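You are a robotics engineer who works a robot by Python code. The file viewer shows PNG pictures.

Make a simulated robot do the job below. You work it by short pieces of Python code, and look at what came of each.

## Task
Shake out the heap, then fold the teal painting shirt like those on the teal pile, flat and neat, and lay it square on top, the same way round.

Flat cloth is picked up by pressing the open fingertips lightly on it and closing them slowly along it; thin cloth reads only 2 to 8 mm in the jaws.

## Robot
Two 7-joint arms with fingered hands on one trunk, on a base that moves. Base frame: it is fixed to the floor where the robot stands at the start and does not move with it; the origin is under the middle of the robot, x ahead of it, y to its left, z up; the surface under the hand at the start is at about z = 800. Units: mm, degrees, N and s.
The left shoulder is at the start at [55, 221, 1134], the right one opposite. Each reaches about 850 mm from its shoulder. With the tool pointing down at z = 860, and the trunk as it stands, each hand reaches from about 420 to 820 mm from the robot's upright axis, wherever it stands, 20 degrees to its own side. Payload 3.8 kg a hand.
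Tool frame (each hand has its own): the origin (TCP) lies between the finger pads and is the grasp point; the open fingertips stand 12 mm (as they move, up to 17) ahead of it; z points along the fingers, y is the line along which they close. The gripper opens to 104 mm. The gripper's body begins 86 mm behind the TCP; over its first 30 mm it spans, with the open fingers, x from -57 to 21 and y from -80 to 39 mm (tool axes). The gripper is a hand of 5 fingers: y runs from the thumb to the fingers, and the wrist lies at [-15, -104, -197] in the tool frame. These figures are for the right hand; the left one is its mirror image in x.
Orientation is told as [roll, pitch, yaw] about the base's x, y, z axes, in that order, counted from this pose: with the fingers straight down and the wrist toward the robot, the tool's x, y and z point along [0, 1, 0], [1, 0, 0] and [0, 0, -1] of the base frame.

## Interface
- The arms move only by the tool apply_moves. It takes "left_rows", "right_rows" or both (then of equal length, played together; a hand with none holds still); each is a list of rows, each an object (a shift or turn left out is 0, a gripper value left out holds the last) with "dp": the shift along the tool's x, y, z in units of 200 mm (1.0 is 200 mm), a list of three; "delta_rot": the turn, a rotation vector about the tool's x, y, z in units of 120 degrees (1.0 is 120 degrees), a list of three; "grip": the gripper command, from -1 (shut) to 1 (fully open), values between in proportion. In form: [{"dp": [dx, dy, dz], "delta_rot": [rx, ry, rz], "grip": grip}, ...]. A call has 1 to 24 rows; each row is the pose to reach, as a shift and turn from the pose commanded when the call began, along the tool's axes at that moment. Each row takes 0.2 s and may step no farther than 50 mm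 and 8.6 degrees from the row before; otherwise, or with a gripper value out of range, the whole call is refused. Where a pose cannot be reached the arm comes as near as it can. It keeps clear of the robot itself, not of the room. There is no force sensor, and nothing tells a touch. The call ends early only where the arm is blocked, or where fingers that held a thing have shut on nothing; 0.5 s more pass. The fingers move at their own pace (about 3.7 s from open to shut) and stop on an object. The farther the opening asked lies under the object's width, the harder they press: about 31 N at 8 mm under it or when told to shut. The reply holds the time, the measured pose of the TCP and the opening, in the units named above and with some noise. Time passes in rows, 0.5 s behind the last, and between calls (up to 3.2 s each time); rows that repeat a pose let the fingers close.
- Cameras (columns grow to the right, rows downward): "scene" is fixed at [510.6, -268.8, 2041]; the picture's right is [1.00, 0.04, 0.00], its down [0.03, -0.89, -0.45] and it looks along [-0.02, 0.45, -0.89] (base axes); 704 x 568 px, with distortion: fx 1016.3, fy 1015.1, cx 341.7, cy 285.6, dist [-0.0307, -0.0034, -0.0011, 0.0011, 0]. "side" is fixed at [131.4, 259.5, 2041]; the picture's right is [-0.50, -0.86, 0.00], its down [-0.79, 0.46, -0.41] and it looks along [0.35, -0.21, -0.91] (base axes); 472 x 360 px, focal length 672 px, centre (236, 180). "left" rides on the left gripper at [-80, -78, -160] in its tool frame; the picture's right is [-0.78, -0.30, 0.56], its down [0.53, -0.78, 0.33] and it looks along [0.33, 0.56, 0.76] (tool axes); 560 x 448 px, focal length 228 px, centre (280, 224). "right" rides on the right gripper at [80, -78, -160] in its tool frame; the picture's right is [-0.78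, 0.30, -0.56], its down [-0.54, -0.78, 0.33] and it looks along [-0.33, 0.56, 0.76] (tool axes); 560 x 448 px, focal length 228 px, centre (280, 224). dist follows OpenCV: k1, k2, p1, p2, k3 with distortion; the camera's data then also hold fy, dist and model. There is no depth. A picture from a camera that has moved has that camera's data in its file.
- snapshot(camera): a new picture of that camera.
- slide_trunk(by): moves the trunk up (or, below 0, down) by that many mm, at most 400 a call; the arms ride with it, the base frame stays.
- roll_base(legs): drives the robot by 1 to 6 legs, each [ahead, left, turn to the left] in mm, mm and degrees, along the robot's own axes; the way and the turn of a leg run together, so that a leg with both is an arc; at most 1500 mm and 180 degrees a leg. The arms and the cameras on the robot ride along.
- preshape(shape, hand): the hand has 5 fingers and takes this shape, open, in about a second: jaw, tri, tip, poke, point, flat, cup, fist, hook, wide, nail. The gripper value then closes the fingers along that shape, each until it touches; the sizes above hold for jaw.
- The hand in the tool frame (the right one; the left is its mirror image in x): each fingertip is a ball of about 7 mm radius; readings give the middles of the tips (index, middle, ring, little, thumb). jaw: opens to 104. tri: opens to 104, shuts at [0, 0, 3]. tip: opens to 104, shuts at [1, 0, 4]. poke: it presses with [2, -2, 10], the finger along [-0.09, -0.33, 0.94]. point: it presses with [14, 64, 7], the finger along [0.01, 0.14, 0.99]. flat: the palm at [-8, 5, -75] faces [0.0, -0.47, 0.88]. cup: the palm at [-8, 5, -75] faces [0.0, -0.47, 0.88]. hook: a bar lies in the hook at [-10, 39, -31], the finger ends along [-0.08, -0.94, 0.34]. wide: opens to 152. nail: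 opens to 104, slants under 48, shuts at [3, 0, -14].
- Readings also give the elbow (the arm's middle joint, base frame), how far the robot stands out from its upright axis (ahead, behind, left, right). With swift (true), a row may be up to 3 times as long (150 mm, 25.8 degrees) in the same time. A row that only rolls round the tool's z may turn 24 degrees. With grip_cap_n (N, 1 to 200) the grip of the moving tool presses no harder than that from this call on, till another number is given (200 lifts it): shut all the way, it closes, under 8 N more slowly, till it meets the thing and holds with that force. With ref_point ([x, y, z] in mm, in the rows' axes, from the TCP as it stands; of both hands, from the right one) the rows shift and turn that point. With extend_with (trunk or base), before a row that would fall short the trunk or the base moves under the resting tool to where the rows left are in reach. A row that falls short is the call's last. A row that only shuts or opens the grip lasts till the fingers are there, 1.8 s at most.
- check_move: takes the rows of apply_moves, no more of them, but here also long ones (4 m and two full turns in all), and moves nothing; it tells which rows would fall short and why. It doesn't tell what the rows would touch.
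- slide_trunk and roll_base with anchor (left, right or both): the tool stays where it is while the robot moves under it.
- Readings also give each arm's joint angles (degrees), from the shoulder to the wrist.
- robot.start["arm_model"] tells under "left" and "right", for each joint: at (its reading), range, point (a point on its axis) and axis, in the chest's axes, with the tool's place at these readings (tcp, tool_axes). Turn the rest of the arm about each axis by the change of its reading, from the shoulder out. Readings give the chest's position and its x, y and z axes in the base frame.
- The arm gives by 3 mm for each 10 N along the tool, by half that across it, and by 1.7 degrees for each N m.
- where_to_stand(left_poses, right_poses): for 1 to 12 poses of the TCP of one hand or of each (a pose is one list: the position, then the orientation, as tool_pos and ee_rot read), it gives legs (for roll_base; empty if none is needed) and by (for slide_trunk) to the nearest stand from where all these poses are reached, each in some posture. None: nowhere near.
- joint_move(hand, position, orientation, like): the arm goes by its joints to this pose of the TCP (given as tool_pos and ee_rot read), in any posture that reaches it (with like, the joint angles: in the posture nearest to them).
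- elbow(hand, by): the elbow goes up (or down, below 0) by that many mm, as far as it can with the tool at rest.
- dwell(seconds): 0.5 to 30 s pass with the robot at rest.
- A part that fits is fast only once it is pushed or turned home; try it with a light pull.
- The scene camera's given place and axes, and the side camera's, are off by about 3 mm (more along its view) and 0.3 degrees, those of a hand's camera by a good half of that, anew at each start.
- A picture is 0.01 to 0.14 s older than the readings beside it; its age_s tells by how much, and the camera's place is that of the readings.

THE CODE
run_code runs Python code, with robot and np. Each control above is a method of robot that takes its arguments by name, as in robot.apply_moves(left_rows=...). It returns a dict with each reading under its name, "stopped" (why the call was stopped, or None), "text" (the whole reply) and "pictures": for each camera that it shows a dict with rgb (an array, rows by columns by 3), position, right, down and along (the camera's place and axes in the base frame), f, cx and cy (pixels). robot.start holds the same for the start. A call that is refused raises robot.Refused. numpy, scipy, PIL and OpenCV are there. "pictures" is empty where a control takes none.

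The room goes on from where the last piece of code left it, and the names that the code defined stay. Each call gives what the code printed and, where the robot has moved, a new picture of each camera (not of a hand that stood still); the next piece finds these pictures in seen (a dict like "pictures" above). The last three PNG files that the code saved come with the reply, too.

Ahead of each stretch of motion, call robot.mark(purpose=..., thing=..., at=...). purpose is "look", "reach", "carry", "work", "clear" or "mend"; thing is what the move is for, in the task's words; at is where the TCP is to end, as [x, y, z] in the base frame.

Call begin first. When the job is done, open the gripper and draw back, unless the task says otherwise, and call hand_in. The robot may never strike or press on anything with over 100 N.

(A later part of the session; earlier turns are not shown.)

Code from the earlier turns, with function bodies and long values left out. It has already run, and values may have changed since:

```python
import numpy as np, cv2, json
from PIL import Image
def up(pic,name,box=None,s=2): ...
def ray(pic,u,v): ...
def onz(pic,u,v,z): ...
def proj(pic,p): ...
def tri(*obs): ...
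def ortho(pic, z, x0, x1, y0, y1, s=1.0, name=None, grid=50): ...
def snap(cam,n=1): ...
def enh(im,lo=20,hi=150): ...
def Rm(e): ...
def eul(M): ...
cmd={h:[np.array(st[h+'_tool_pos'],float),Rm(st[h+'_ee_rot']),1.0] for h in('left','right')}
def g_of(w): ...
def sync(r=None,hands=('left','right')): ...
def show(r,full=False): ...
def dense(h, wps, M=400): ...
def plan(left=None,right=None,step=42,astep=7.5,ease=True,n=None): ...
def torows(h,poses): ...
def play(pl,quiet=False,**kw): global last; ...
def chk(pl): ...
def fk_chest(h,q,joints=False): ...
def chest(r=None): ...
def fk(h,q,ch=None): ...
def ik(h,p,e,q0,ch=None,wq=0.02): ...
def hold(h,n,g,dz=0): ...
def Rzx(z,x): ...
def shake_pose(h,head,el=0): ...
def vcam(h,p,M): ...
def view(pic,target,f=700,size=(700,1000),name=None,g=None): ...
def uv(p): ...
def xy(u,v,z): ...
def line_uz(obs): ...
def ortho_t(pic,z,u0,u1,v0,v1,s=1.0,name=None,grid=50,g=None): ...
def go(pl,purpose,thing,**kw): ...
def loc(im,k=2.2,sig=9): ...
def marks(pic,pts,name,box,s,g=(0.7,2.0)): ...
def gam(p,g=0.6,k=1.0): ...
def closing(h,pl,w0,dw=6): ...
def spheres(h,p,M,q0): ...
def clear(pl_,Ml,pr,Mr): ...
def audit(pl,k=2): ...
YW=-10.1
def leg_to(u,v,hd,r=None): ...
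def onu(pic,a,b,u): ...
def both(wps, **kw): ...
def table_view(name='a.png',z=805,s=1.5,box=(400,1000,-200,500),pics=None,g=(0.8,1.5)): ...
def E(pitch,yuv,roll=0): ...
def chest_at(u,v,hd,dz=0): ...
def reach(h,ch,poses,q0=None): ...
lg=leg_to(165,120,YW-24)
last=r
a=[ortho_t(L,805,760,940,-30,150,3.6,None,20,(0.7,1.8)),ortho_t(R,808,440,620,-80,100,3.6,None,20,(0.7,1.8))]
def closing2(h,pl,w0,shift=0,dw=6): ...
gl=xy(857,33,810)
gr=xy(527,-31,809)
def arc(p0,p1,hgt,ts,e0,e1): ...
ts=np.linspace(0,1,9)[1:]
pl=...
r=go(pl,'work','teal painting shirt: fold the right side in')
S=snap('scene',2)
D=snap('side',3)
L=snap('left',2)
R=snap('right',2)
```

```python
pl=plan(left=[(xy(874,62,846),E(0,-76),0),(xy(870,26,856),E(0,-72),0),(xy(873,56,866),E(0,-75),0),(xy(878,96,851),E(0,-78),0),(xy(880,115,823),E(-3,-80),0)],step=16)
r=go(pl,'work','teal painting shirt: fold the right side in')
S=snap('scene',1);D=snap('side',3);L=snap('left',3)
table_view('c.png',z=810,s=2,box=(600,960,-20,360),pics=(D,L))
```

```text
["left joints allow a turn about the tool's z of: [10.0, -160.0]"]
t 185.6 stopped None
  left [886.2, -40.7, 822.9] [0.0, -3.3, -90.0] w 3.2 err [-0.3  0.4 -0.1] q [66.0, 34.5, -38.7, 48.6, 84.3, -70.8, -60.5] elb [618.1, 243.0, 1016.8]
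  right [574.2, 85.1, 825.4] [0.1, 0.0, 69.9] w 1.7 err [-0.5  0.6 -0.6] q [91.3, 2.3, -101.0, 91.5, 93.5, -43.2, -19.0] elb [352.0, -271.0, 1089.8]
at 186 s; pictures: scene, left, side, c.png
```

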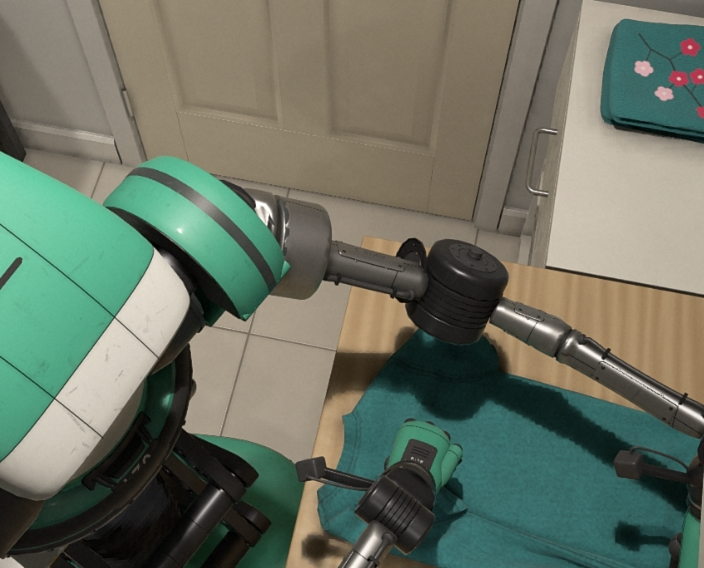

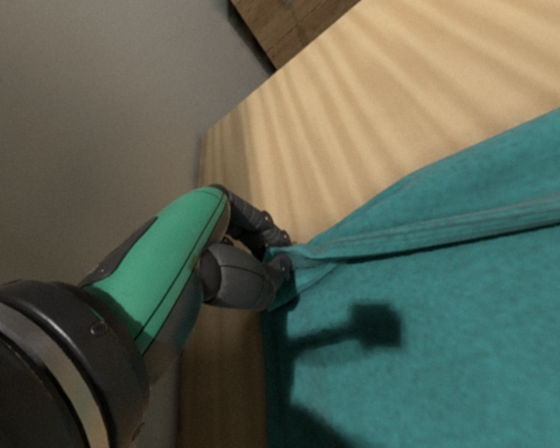

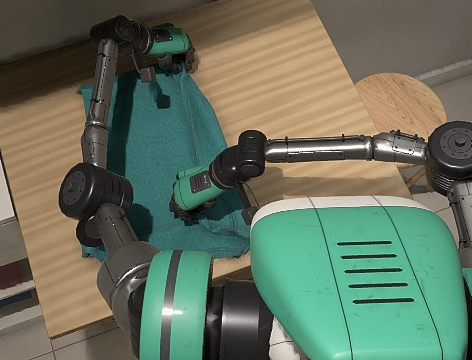

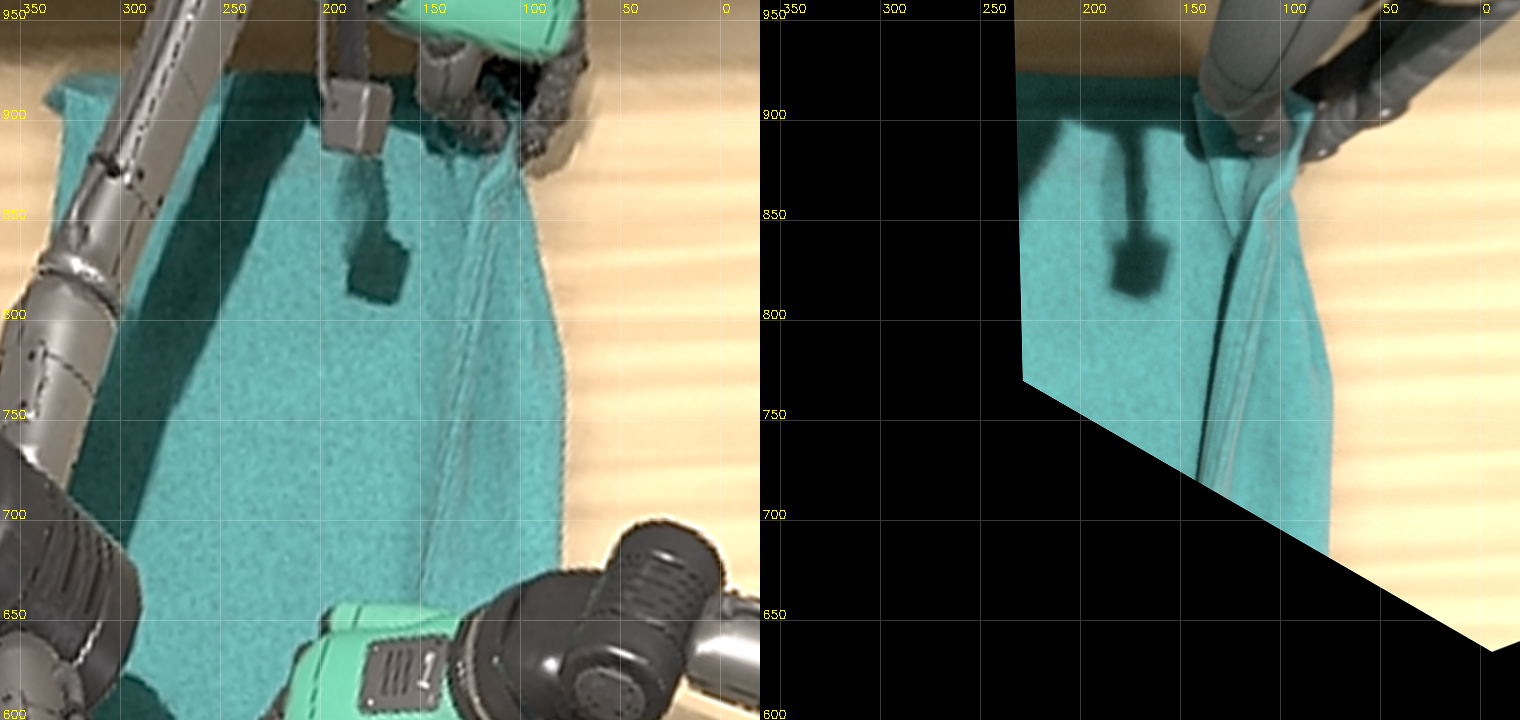

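```python
pl=plan(left=[(xy(875,70,838),E(-8,-76),0),(xy(871,20,836),E(-25,-72),0),(xy(872,34,846),E(-48,-72),0)],step=18,astep=6)
for p,M,g in pl['left'][::3]+pl['left'][-1:]: print(uv(p),'low',min((c[2]-r_).round() for c,r_ in spheres('left',p,M,last['left_joint angles'])[0][1:]),clear(p,M,*cmd['right'][:2]))
r=go(pl,'mend','teal painting shirt: refold the right hem corner')
D=snap('side',1);D=snap('side',3);L=snap('left',3)
up(gam(L,0.7,1.7),'a.png',(200,100,560,400),3.5);up(gam(D,0.7,1.7),'b.png',(130,10,280,150),6)
```

```text
[879.  107.2 826.9] low 819.0 (92, (9, 2), 0.0, 0.0)
[873.8  56.8 837.7] low 832.0 (81, (9, 2), 0.0, 0.0)
[871.   20.  836.2] low 831.0 (64, (11, 2), 0.1, 0.0)
[871.7  29.3 843.9] low 822.0 (46, (11, 2), 0.1, 0.0)
[872.  34. 846.] low 821.0 (45, (11, 2), 0.1, 0.0)
["left joints allow a turn about the tool's z of: [40.0, -30.0]"]
t 189.1 stopped None
  left [863.7, -119.8, 847.0] [0.1, -48.2, -82.0] w 3.0 err [-0.7 -0.4  1. ] q [42.2, 25.8, -12.2, 58.4, 112.3, -52.0, -86.6] elb [557.0, 249.0, 928.0]
  right [574.2, 85.1, 825.4] [0.1, 0.0, 69.9] w 1.7 err [-0.5  0.6 -0.6] q [91.3, 2.3, -101.1, 91.5, 93.5, -43.2, -19.1] elb [352.0, -271.0, 1089.8]
at 189 s; pictures: scene, left, side, a.png, b.png
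```

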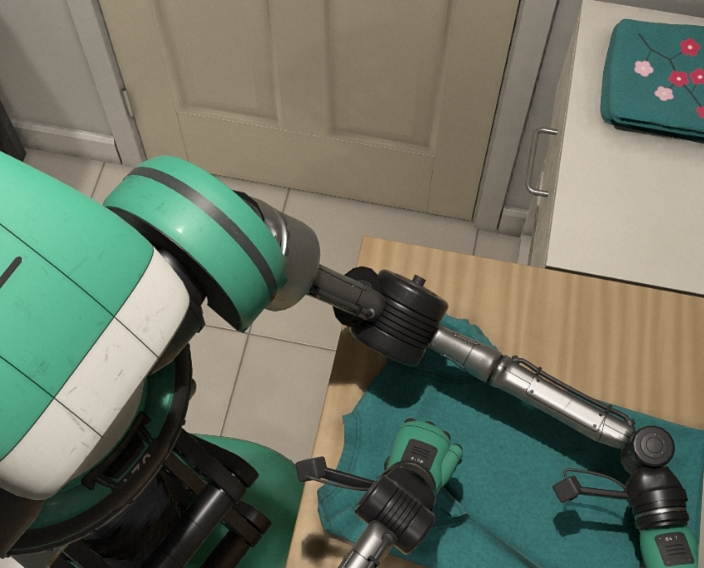

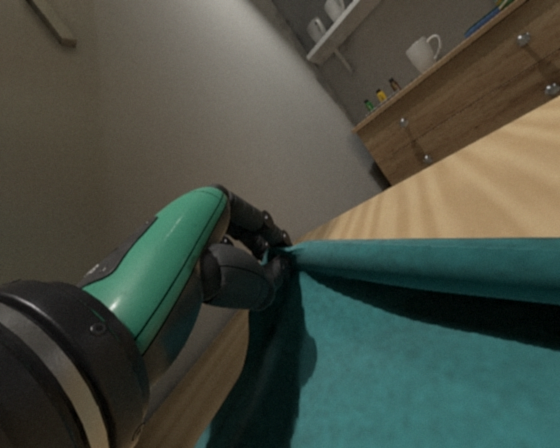

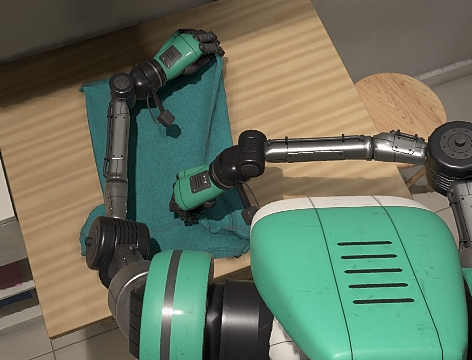

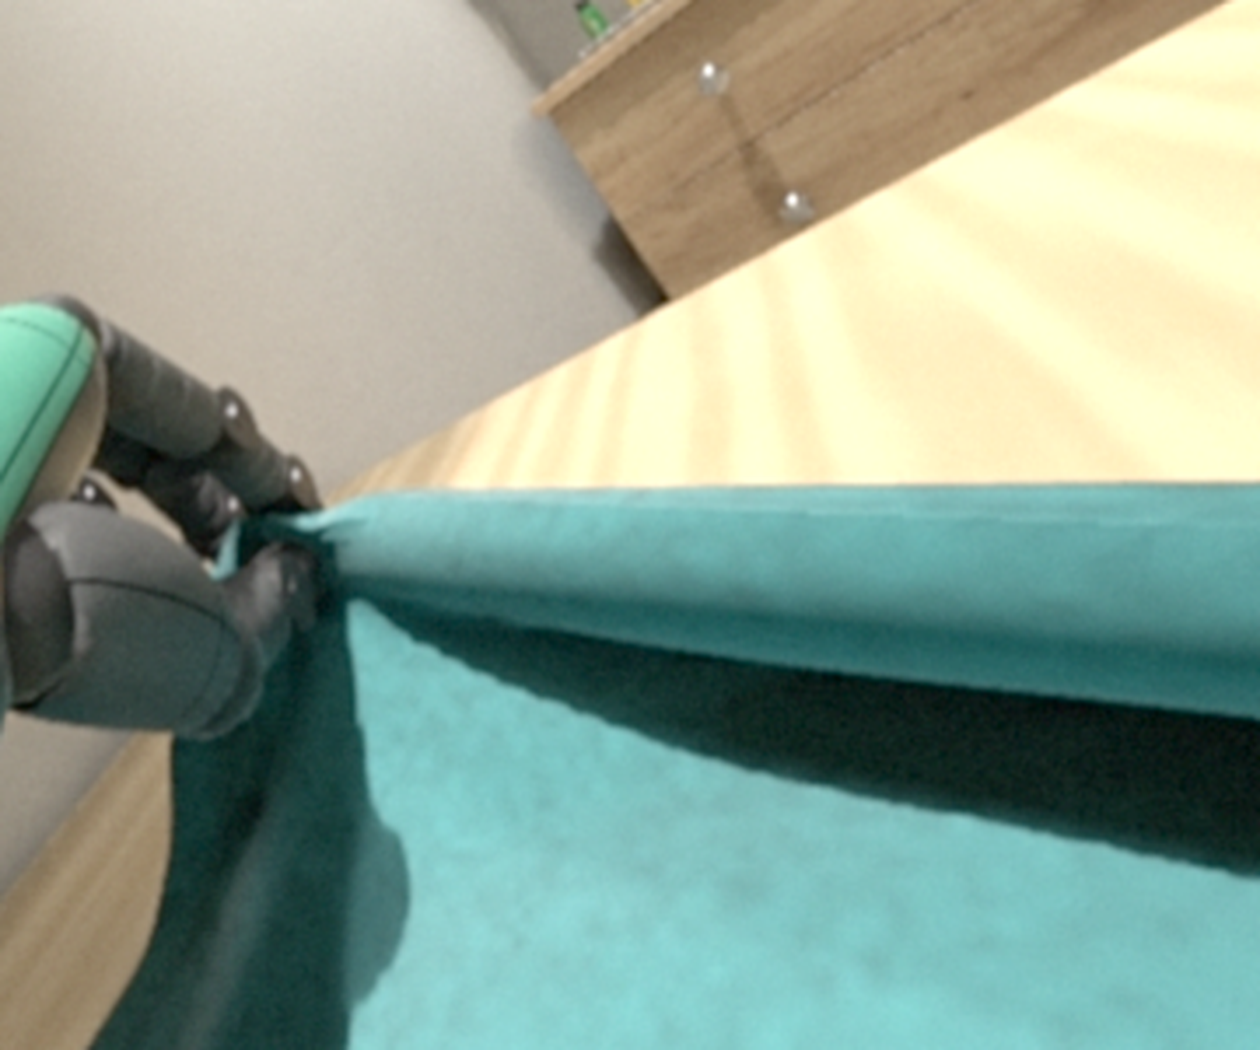

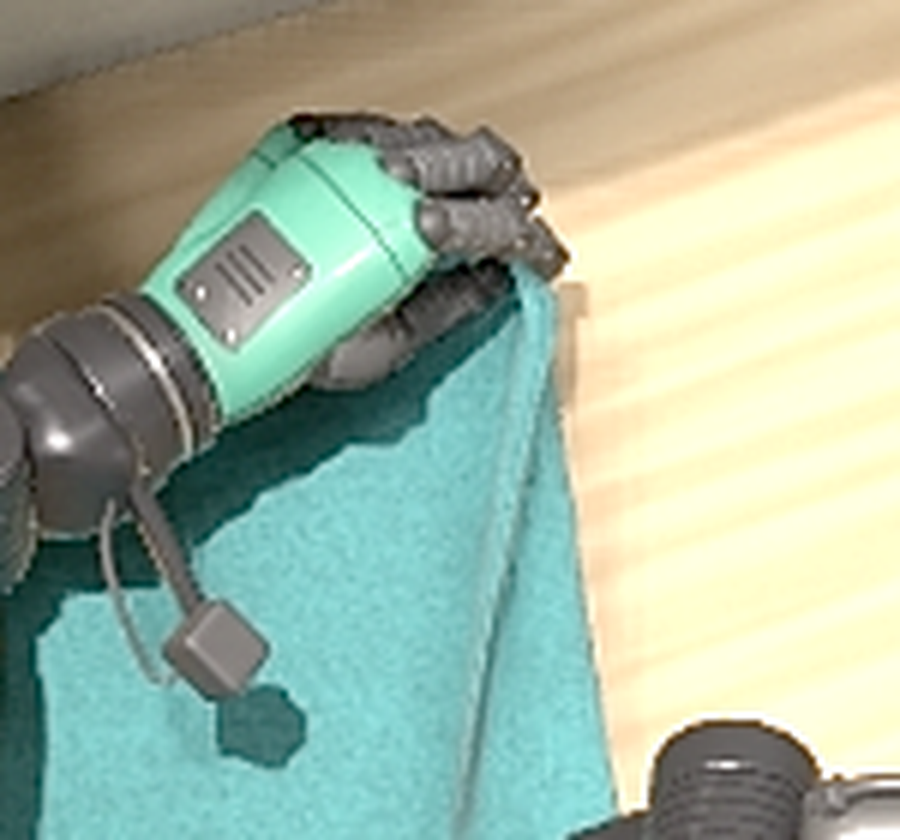

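```python
pl=plan(left=[(xy(873,46,840),E(-50,-73),0),(xy(875,68,838),E(-49,-76),0),(xy(877,86,832),E(-43,-78),0)],step=10,astep=5)
for p,M,g in pl['left'][::3]+pl['left'][-1:]: print(uv(p),'low',min((c[2]-r_).round() for c,r_ in spheres('left',p,M,last['left_joint angles'])[0][1:]),clear(p,M,*cmd['right'][:2]))
r=go(pl,'mend','teal painting shirt: refold the right hem corner')
D=snap('side',1);D=snap('side',3);L=snap('left',3)
up(gam(L,0.7,1.7),'a.png',(200,100,560,400),3);up(gam(D,0.7,1.7),'b.png',(130,10,280,150),6)
table_view('c.png',z=810,s=2,box=(600,960,-20,360),pics=(D,))
```

```text
[872.3  37.8 843.5] low 818.0 (52, (11, 2), 0.0, 0.0)
[874.6  64.3 838.4] low 812.0 (63, (9, 2), 0.0, 0.0)
[877.  86. 832.] low 812.0 (72, (9, 2), 0.1, 0.0)
[877.  86. 832.] low 812.0 (72, (9, 2), 0.1, 0.0)
["left joints allow a turn about the tool's z of: [20.0, -40.0]"]
t 190.9 stopped None
  left [877.8, -68.8, 832.4] [0.1, -43.1, -88.0] w 3.0 err [-0.7  0.3  0.4] q [48.0, 29.6, -12.9, 47.4, 111.9, -64.8, -89.7] elb [579.0, 255.2, 952.9]
  right [574.2, 85.2, 825.4] [0.1, 0.0, 69.9] w 1.7 err [-0.5  0.7 -0.6] q [91.3, 2.3, -101.1, 91.5, 93.5, -43.2, -19.1] elb [352.0, -271.0, 1089.8]
at 191 s; pictures: scene, left, side, a.png, b.png, c.png
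```

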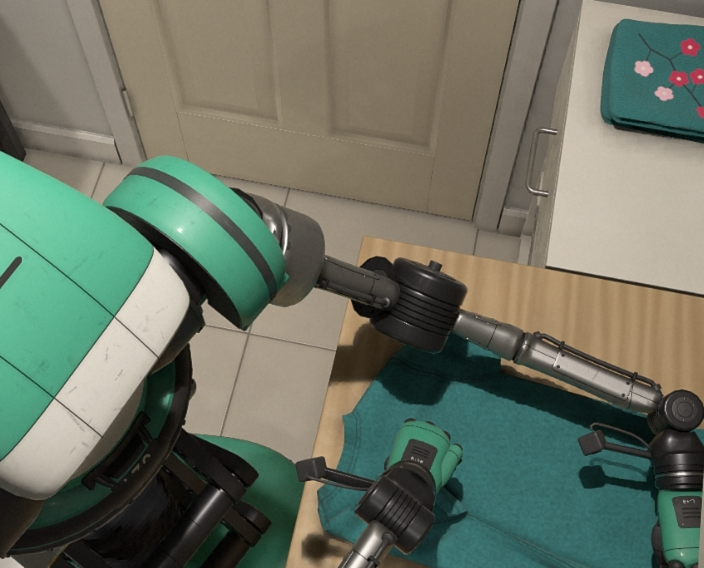

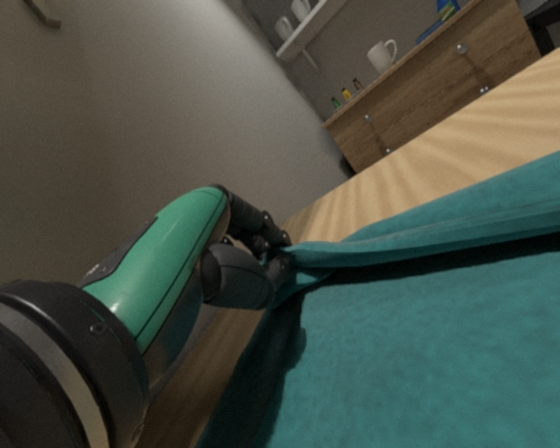

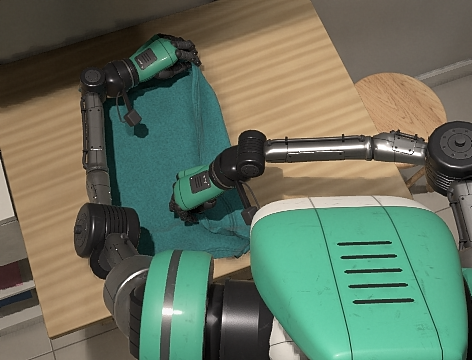

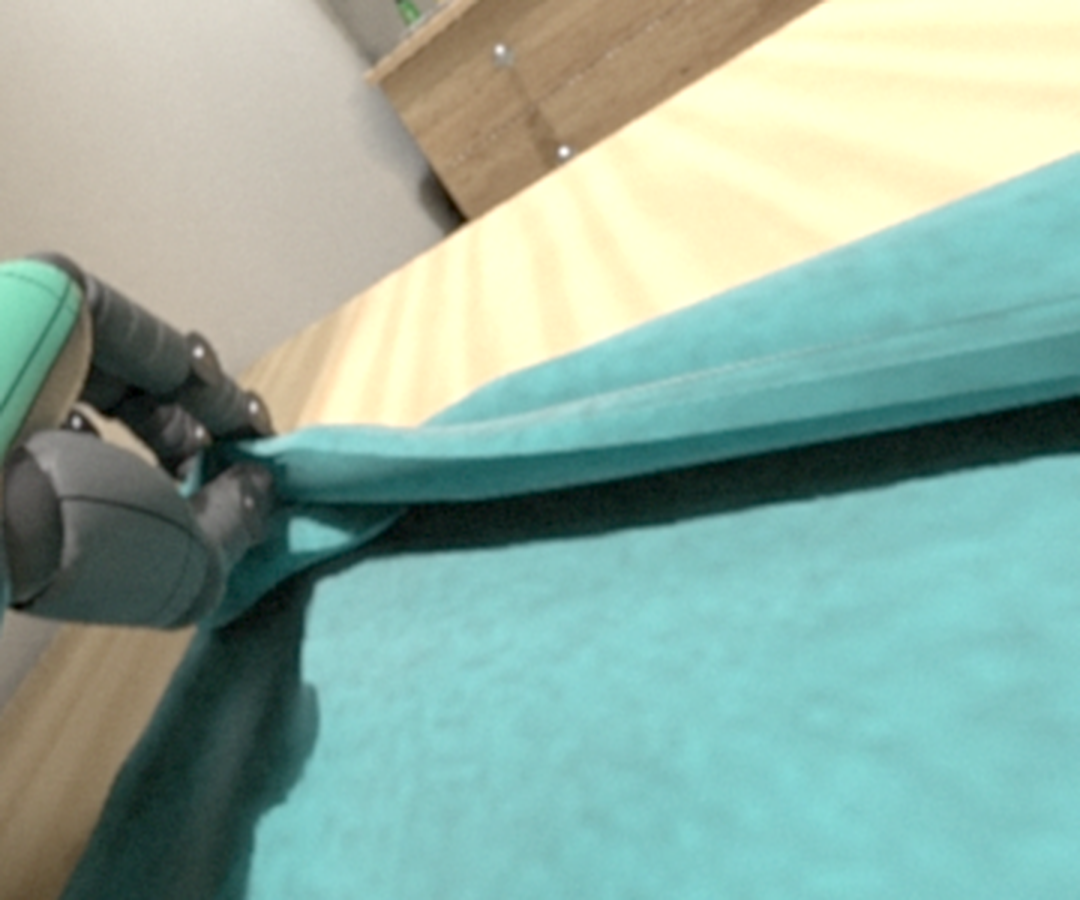

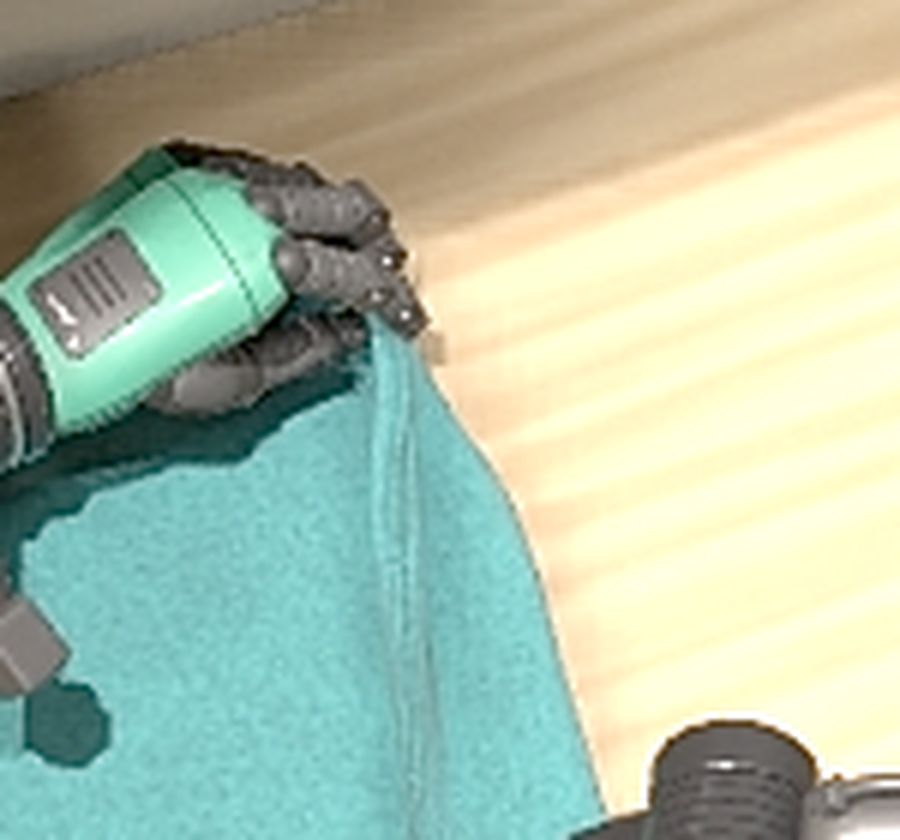

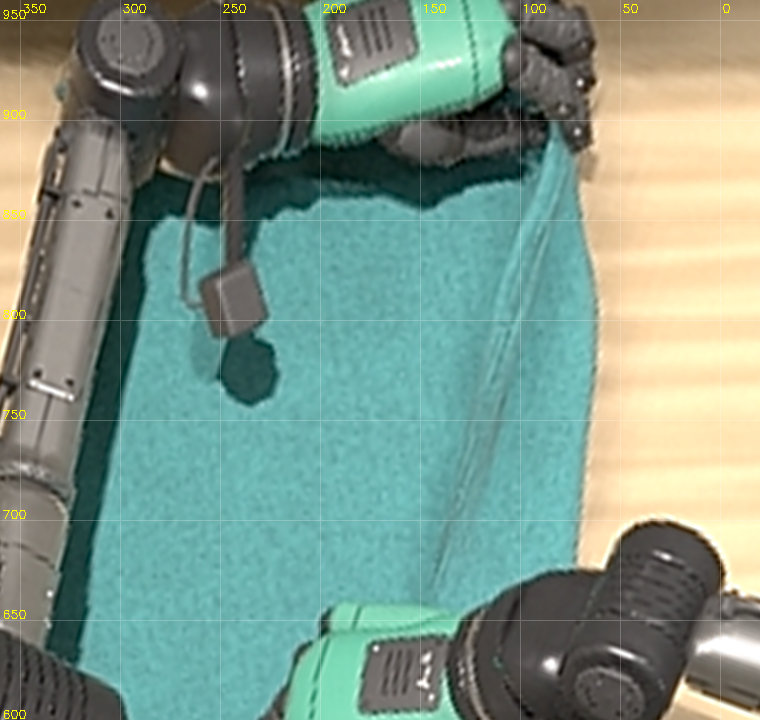

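```python
pl=plan(left=[(xy(876,70,831),E(-30,-78),0)],right=[(xy(551,186,823),E(0,80),0)],step=8,astep=6)
for h in pl: pl[h].append((pl[h][-1][0],pl[h][-1][1],g_of(34)))
r=go(pl,'clear','right side of the teal painting shirt',quiet=True)
pl=plan(left=[(xy(872,78,872),E(-25,-78),36),(xy(850,130,930),E(-8,-72),36)],right=[(xy(551,184,872),E(0,80),36),(xy(535,40,935),E(0,72),36)],step=36)
r=go(pl,'clear','right side of the teal painting shirt')
S=snap('scene',3);D=snap('side',4);L=snap('left',4);R=snap('right',4)
table_view('c.png',z=812,s=1.5,box=(420,950,0,420),pics=(S,D))
a=[ortho_t(L,812,720,940,10,210,3.4,None,20,(0.7,1.8)),ortho_t(R,815,430,650,50,250,3.4,None,20,(0.7,1.8))]
Image.fromarray(np.hstack(a)).save('a.png')
```

```text
["left joints allow a turn about the tool's z of: [20.0, -40.0]", "right joints allow a turn about the tool's z of: [120.0, -70.0]"]
["left joints allow a turn about the tool's z of: [50.0, -180.0]", "right joints allow a turn about the tool's z of: [170.0, -160.0]"]
t 195.1 stopped None
  left [858.7, -21.4, 931.1] [0.0, -8.1, -81.9] w 35.9 err [-0.9 -0.3  1.1] q [61.0, 48.4, -33.2, 76.6, 85.8, -71.0, -37.4] elb [612.0, 315.9, 1027.8]
  right [532.8, -54.6, 934.8] [-0.2, 0.0, 61.7] w 36.7 err [-0.9 -0.2 -0.2] q [100.9, 30.9, -92.4, 112.4, 101.7, -52.3, -18.0] elb [253.1, -374.9, 1143.0]
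at 195 s; pictures: scene, right, left, side, c.png, a.png
```

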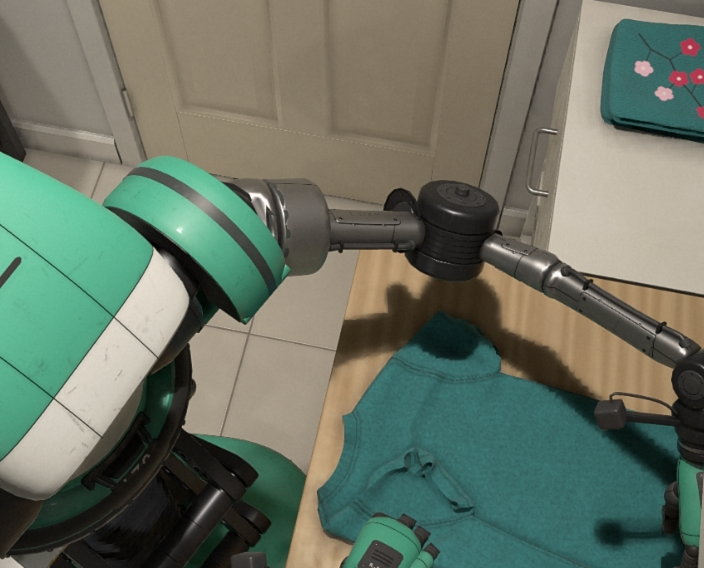

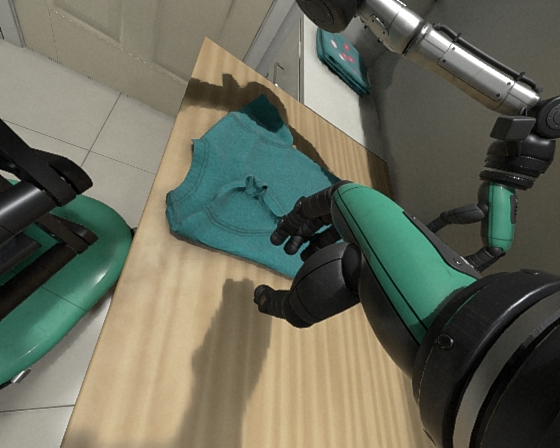

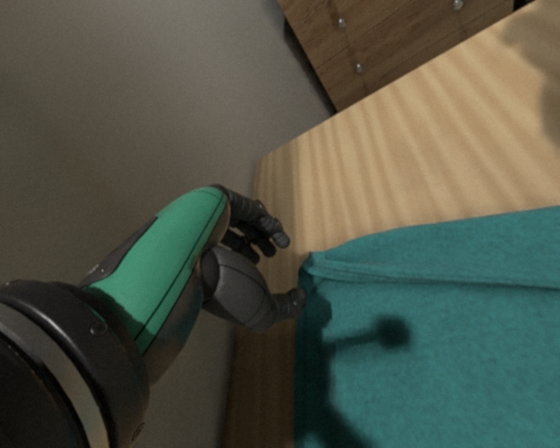

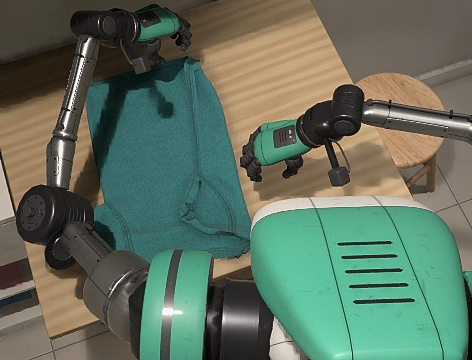

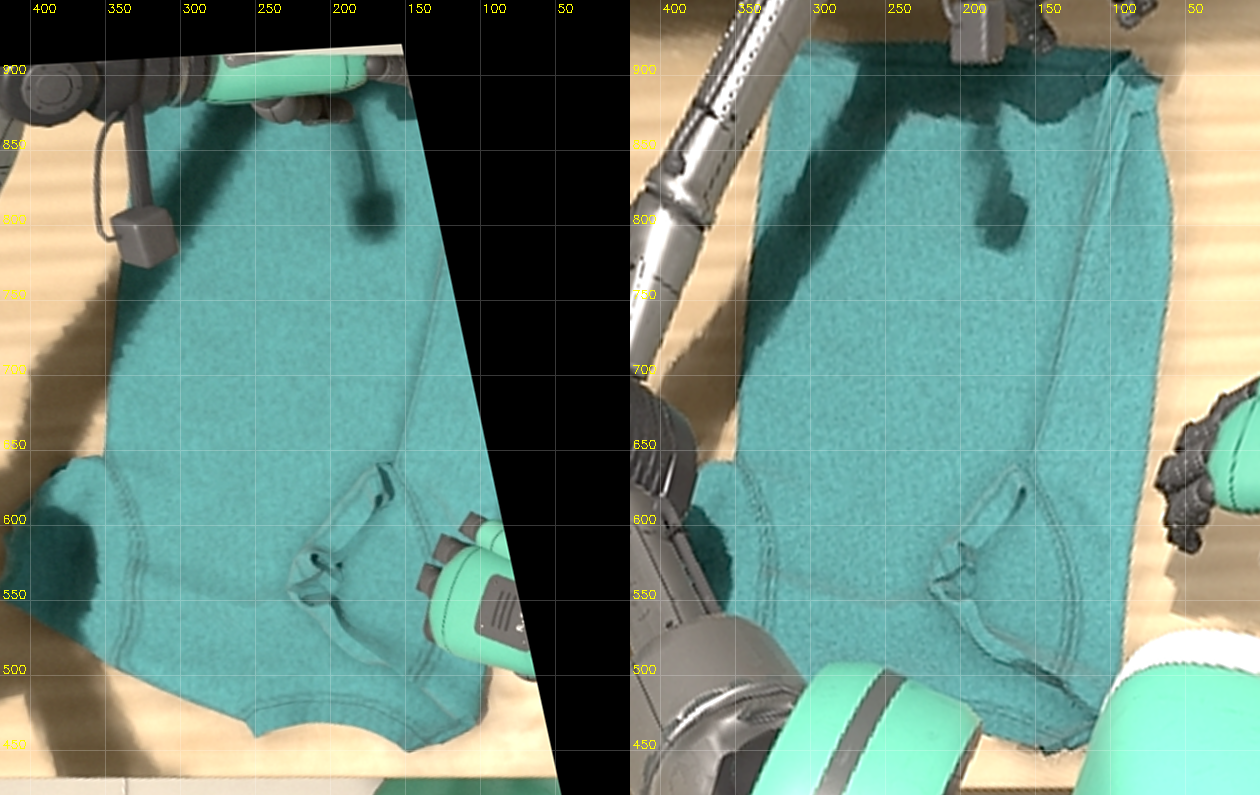

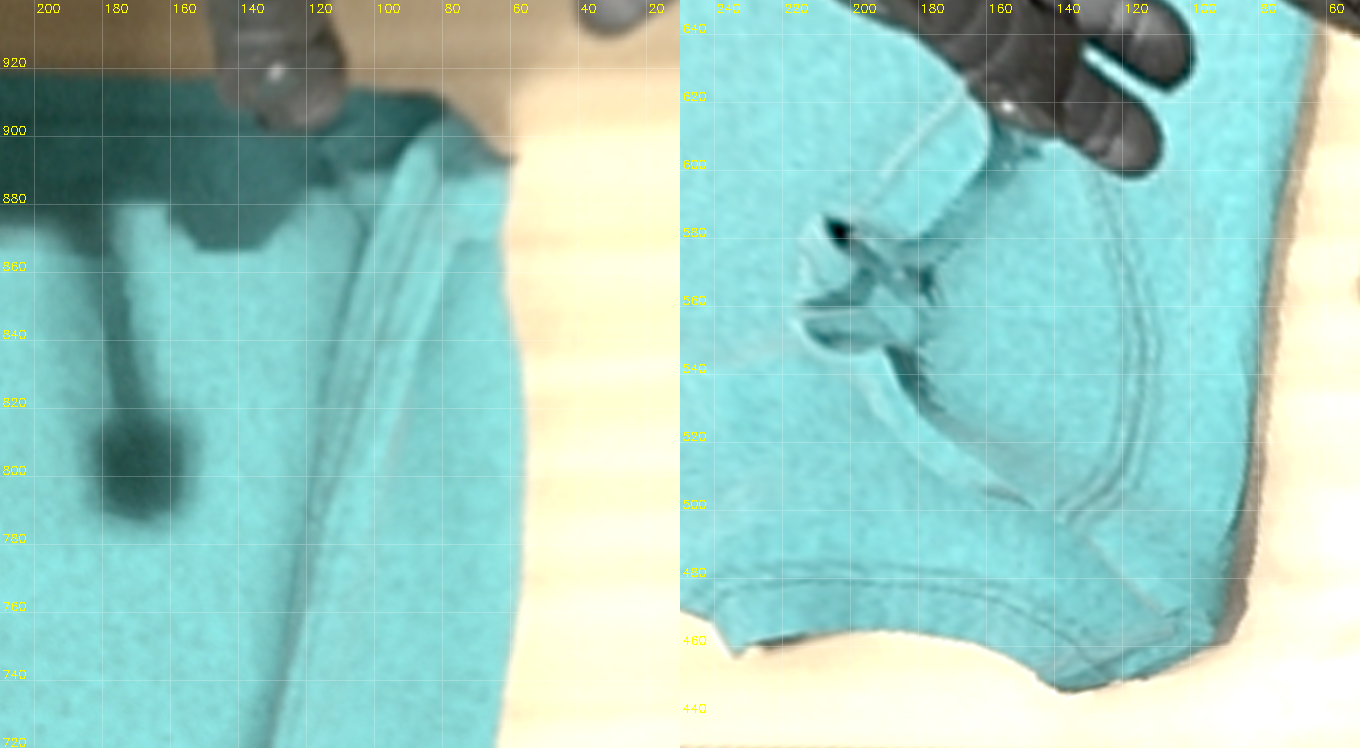

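```python
pl=plan(left=[(xy(680,350,930),E(0,-55),34)],right=[(xy(660,110,935),E(0,55),26)],step=42)
audit(pl,3)
r=go(pl,'reach','left side of the teal painting shirt',quiet=True)
lg=leg_to(175,245,YW+23);print(lg)
r=robot.roll_base(legs=[lg],anchor='both');last=r;show(r);sync();print(r['robot x, y, heading'],uv(list(r['robot x, y, heading'][:2])+[0]))
S=snap('scene',3);D=snap('side',3);table_view('c.png',z=812,s=1.5,box=(420,950,0,450),pics=(S,D))
```

```text
[837.9 145.7 930. ] [543.9  45.  935. ] sep 311 (171, (6, 2), 0.0, 0.0)
[765. 240. 930.] [597.5  75.  935. ] sep 235 (145, (2, 1), 0.1, 0.0)
[692.1 334.3 930. ] [651.1 105.  935. ] sep 233 (141, (1, 1), 0.1, 0.0)
[680. 350. 930.] [660. 110. 935.] sep 241 (150, (1, 1), 0.1, 0.0)
["left joints allow a turn about the tool's z of: [100.0, -30.0]", "right joints allow a turn about the tool's z of: [110.0, -60.0]"]
[6.10497485479886, 133.30063210170547, 46.699999999999996]
t 199.2 stopped None
  left [729.7, 226.8, 930.5] [-0.2, 0.2, -64.9] w 34.4 err [-1.1  1.5  0.5] q [22.7, 107.4, -24.1, 119.4, 117.3, -39.4, -27.3] elb [463.9, 540.9, 1214.9]
  right [669.2, -6.0, 935.1] [-0.1, -0.1, 45.0] w 27.9 err [0.1 1.4 0.1] q [104.7, 23.5, -97.1, 96.7, 92.7, -47.6, 3.3] elb [361.9, -311.1, 1160.1]
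[191.4, 111.3, -25.2] [168.9 143.1   0. ]
at 199 s; pictures: scene, right, left, side, c.png
```

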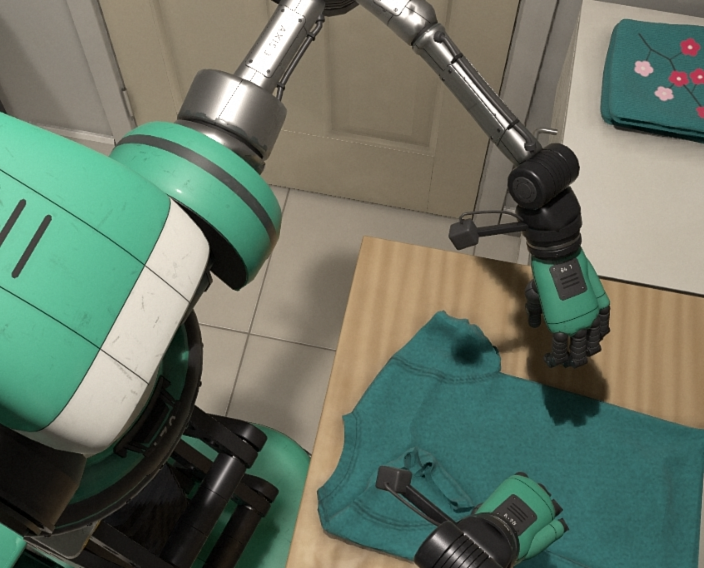

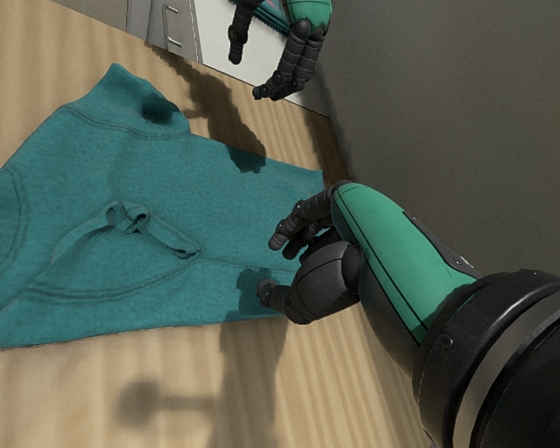

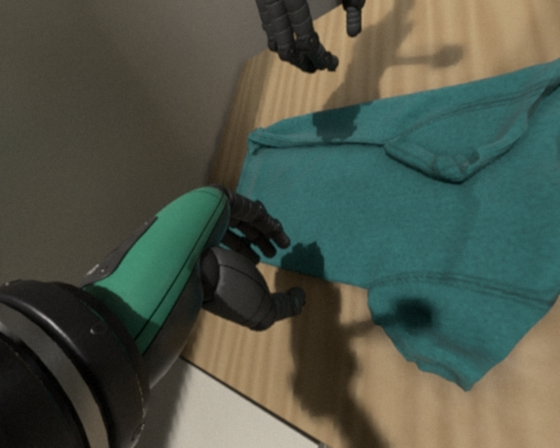

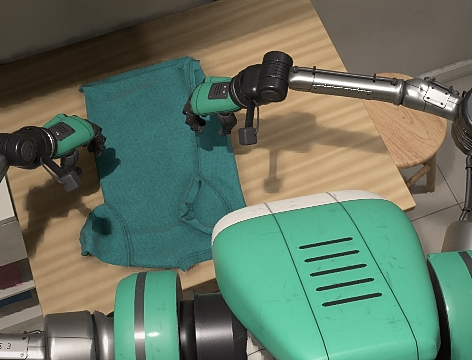

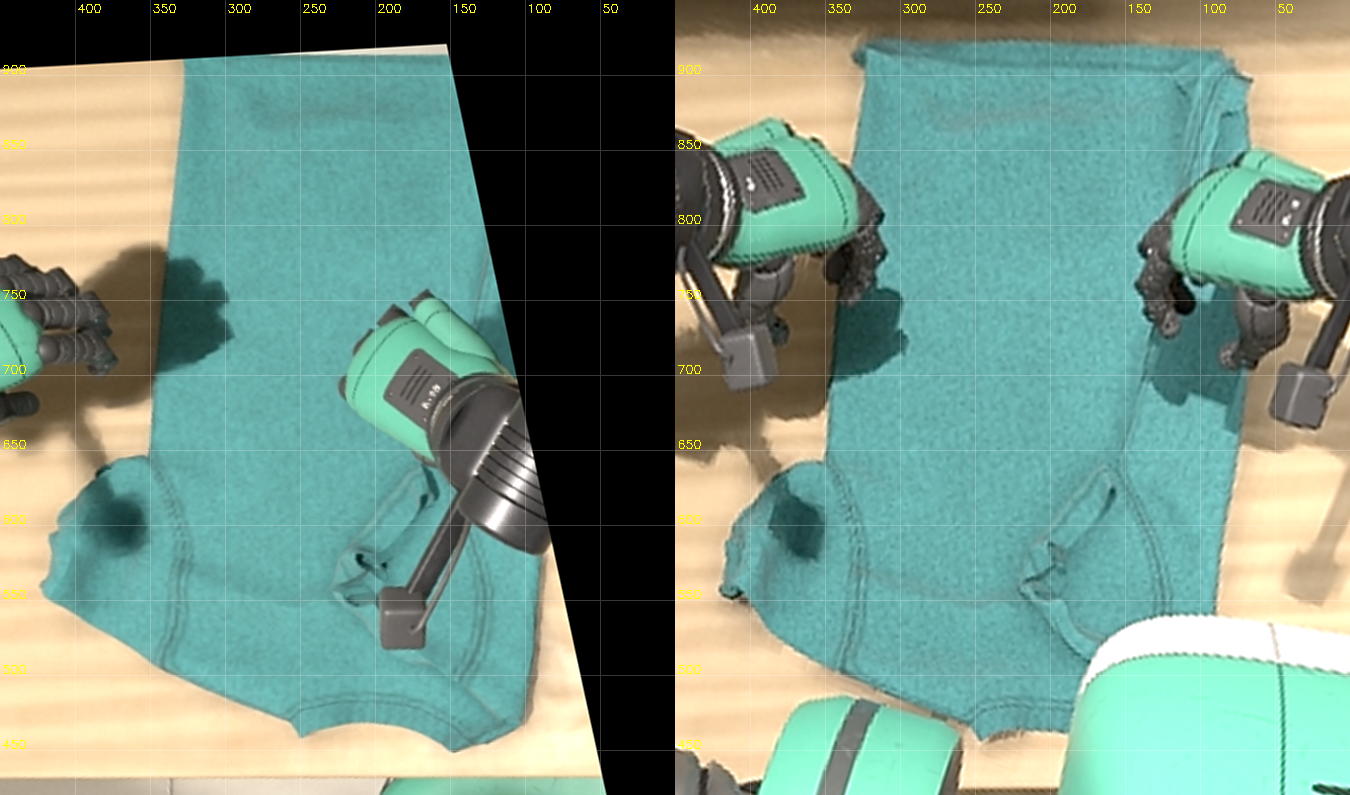

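```python
print(r['text'])
L=snap('left',4);R=snap('right',4);L3,R3=L,R
for n,ob in dict(cuffbump=((L,462,160),(R,139,218)),).items(): print(n,uv(tri(*ob)[0]),tri(*ob)[1])
up(gam(R,0.7,1.6),'a.png',(20,170,260,330),5);up(gam(L,0.7,1.6),'b.png',(230,100,560,220),4)
```

```text
time_s: 199.2
left_tool_pos: [729.7, 226.8, 930.5]
left_ee_rot: [-0.2, 0.2, -64.9]
left_gripper_width: 34.4
left_shape: jaw
left_fingertips: [[-5.4, 23.4, 3.9], [11.0, 24.6, 3.9], [28.1, 24.2, -0.5], [42.0, 27.4, -12.2], [0.6, -24.5, 2.5]]
left_joint angles: [22.7, 107.4, -24.1, 119.4, 117.3, -39.4, -27.3]
left_elbow: [463.9, 540.9, 1214.9]
right_tool_pos: [669.2, -6.0, 935.1]
right_ee_rot: [-0.1, -0.1, 45.0]
right_gripper_width: 27.9
right_shape: jaw
right_fingertips: [[6.0, 20.6, 4.2], [-11.3, 20.4, 4.9], [-27.5, 21.3, 0.0], [-42.3, 23.2, -11.8], [-0.7, -21.4, 2.9]]
right_joint angles: [104.7, 23.5, -97.1, 96.7, 92.7, -47.6, 3.3]
right_elbow: [361.9, -311.1, 1160.1]
trunk travel left (down, up): [-214.0, 242.0]
robot x, y, heading: [191.4, 111.3, -25.2]
stands out: [540.0, 370.0, 580.0, 370.0]
chest position: [207.0, 105.2, 1141.3]
chest axes: [[0.8944, -0.42, -0.1539], [0.4251, 0.9052, 0.0001], [0.1392, -0.0655, 0.9881]]
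cut short: leg 1
cuffbump [565.4 197.8 818.9] [8.8, 8.8]
at 199 s; pictures: a.png, b.png
```

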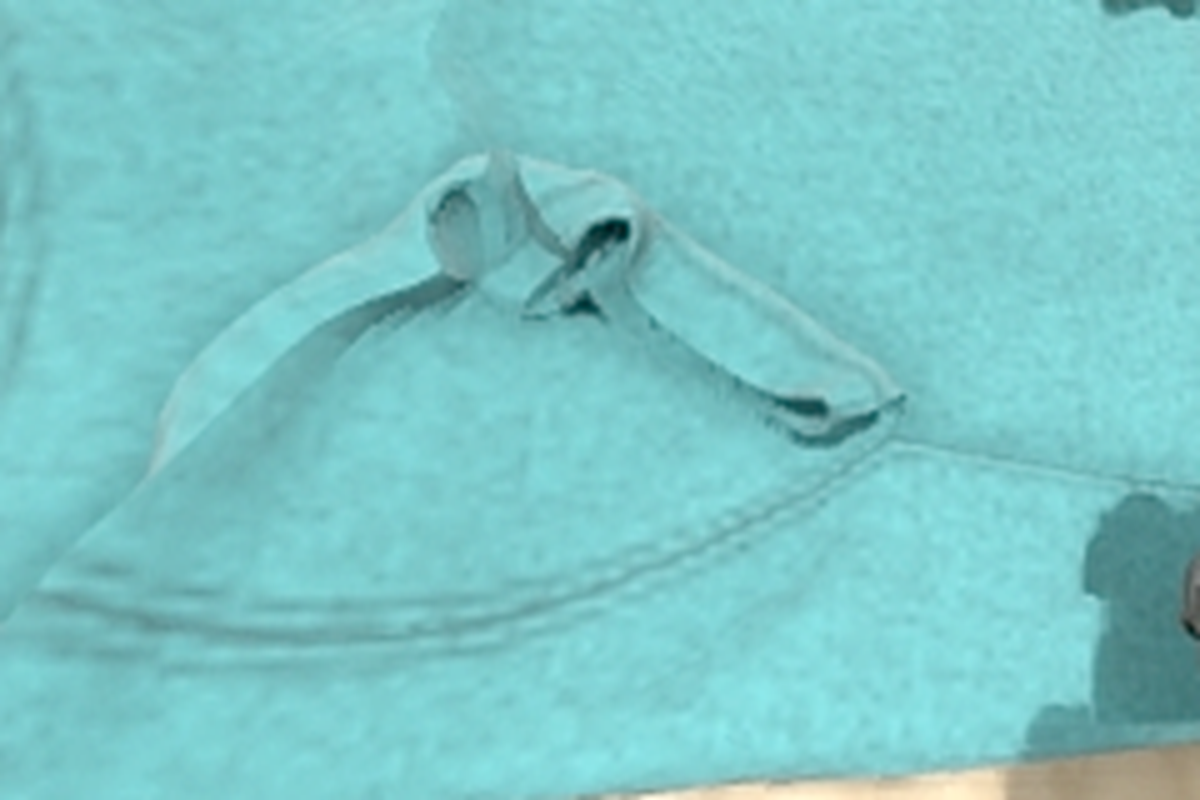

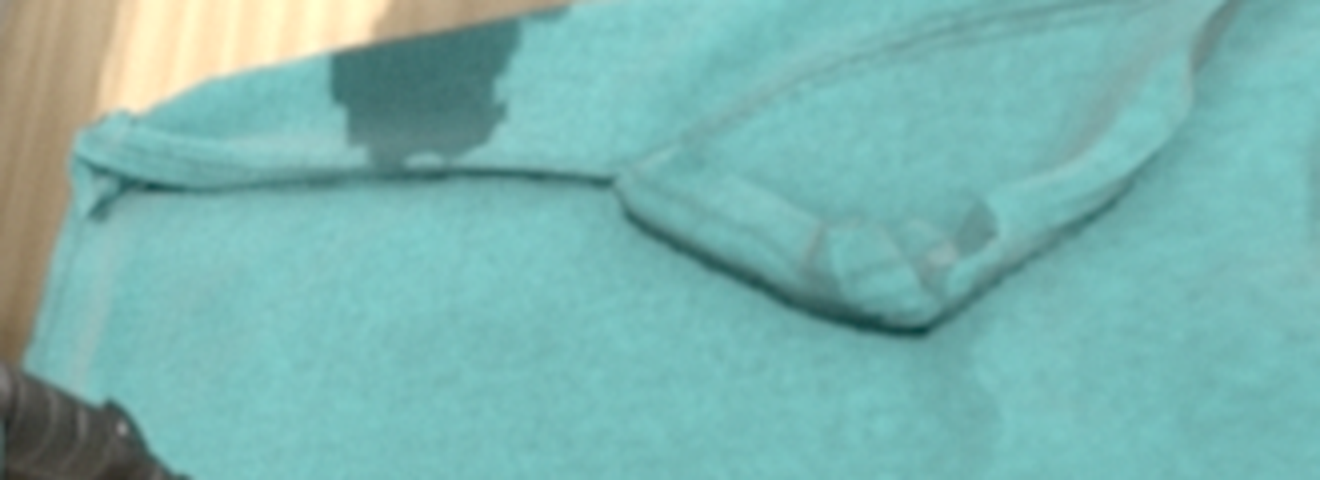

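```python
lg=leg_to(175,245,YW+23);print(lg)
robot.mark(purpose='reach',thing='left side of the teal painting shirt',at=[round(x) for x in xy(563,403,810)])
r=robot.roll_base(legs=[lg],anchor='right');last=r;sync();show(r);print(r['robot x, y, heading'],uv(list(r['robot x, y, heading'][:2])+[0]),r['text'][-120:])
```

```text
[13.330906106526529, 103.08736441301075, 38.1]
t 205.1 stopped None
  left [568.4, 629.1, 930.5] [-0.2, 0.1, -27.0] w 34.4 err [0. 0. 0.] q [22.9, 107.5, -24.2, 119.4, 117.5, -39.4, -27.4] elb [165.9, 713.0, 1215.2]
  right [668.0, -9.6, 935.4] [-0.2, -0.3, 44.8] w 27.9 err [0. 0. 0.] q [110.0, 105.2, -100.3, 133.4, 90.6, -55.0, -4.4] elb [337.0, -287.7, 1120.1]
[215.2, 207.6, 12.8] [175.5 242.1   0. ] ion: [231.3, 212.0, 1140.7]
chest axes: [[0.9636, 0.2181, -0.1545], [-0.2208, 0.9753, -0.0003], [0.1506, 0.0344, 0.988]]
at 205 s; pictures: scene, right, left, side
```

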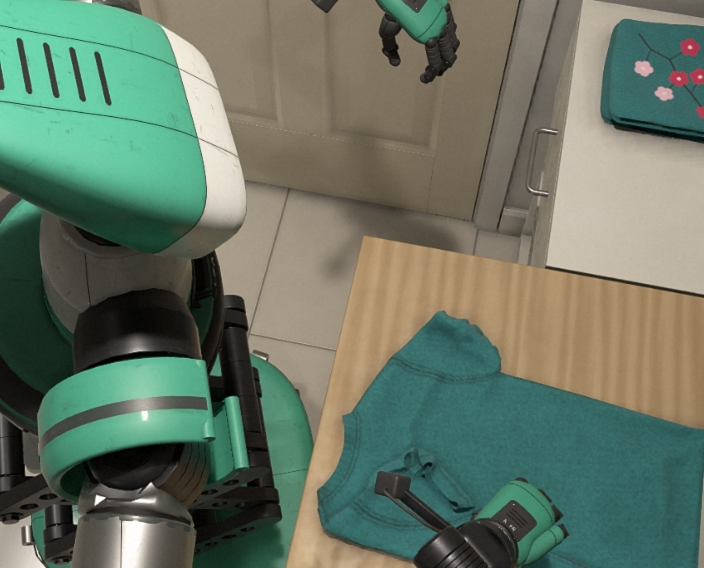

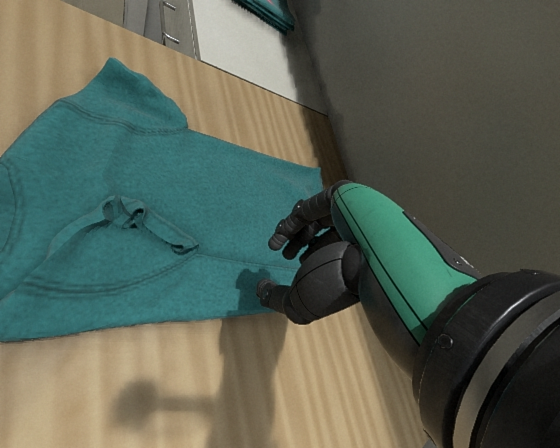

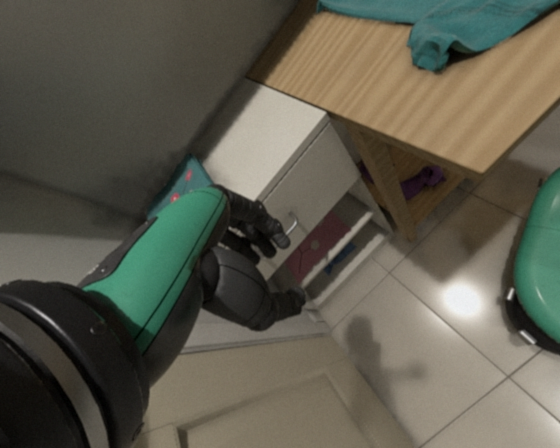

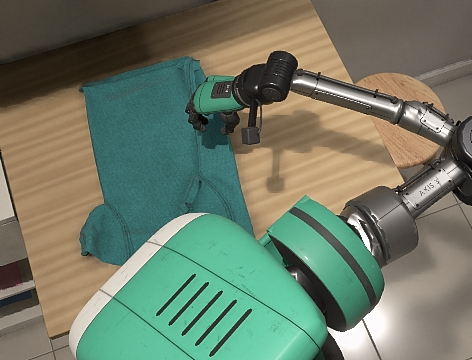

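```python
Lt=snap('left',3)
gl=xy(566,402,811);gr=xy(882,327,809)
pl=plan(left=[(gl+[0,0,55],E(0,-78),34)],right=[(gr+[0,0,55],E(0,70),26)],step=40)
audit(pl,3)
r=go(pl,'reach','left cuff and left hem corner of the teal painting shirt')
if r:
    L=snap('left',4);R=snap('right',4)
    a=[ortho_t(R,804,780,960,240,420,3.6,None,20,(0.7,1.8)),ortho_t(L,808,480,660,290,470,3.6,None,20,(0.7,1.8))]
    Image.fromarray(np.hstack(a)).save('a.png')
```

```text
[455.8 701.4 926.9] [671.7 119.9 931.4] sep 620 (529, (6, 6), 0.0, 0.0)
[494.7 595.7 905.4] [745.9 193.  907.6] sep 475 (388, (1, 2), 0.1, 0.0)
[533.6 490.1 883.9] [820.1 266.1 883.8] sep 364 (247, (2, 6), 0.1, 0.1)
[566. 402. 866.] [882. 327. 864.] sep 325 (169, (2, 6), 0.1, 0.3)
[566. 402. 866.] [882. 327. 864.] sep 325 (169, (2, 6), 0.1, 0.3)
["left joints allow a turn about the tool's z of: [150.0, -110.0]", "right joints allow a turn about the tool's z of: [130.0, -20.0]"]
t 208.5 stopped None
  left [627.9, 297.2, 865.6] [-0.3, 0.1, -88.0] w 34.4 err [ 0.2  0.7 -0.4] q [53.9, 27.6, -48.8, 104.6, 79.3, -84.7, -41.7] elb [393.9, 594.0, 959.2]
  right [926.2, 167.1, 864.4] [-0.2, -0.1, 60.1] w 27.9 err [ 0.5 -0.2  0.4] q [94.5, 35.6, -95.9, 55.6, 113.2, -49.0, -36.8] elb [597.9, -82.1, 1111.8]
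at 209 s; pictures: scene, right, left, side, a.png
```

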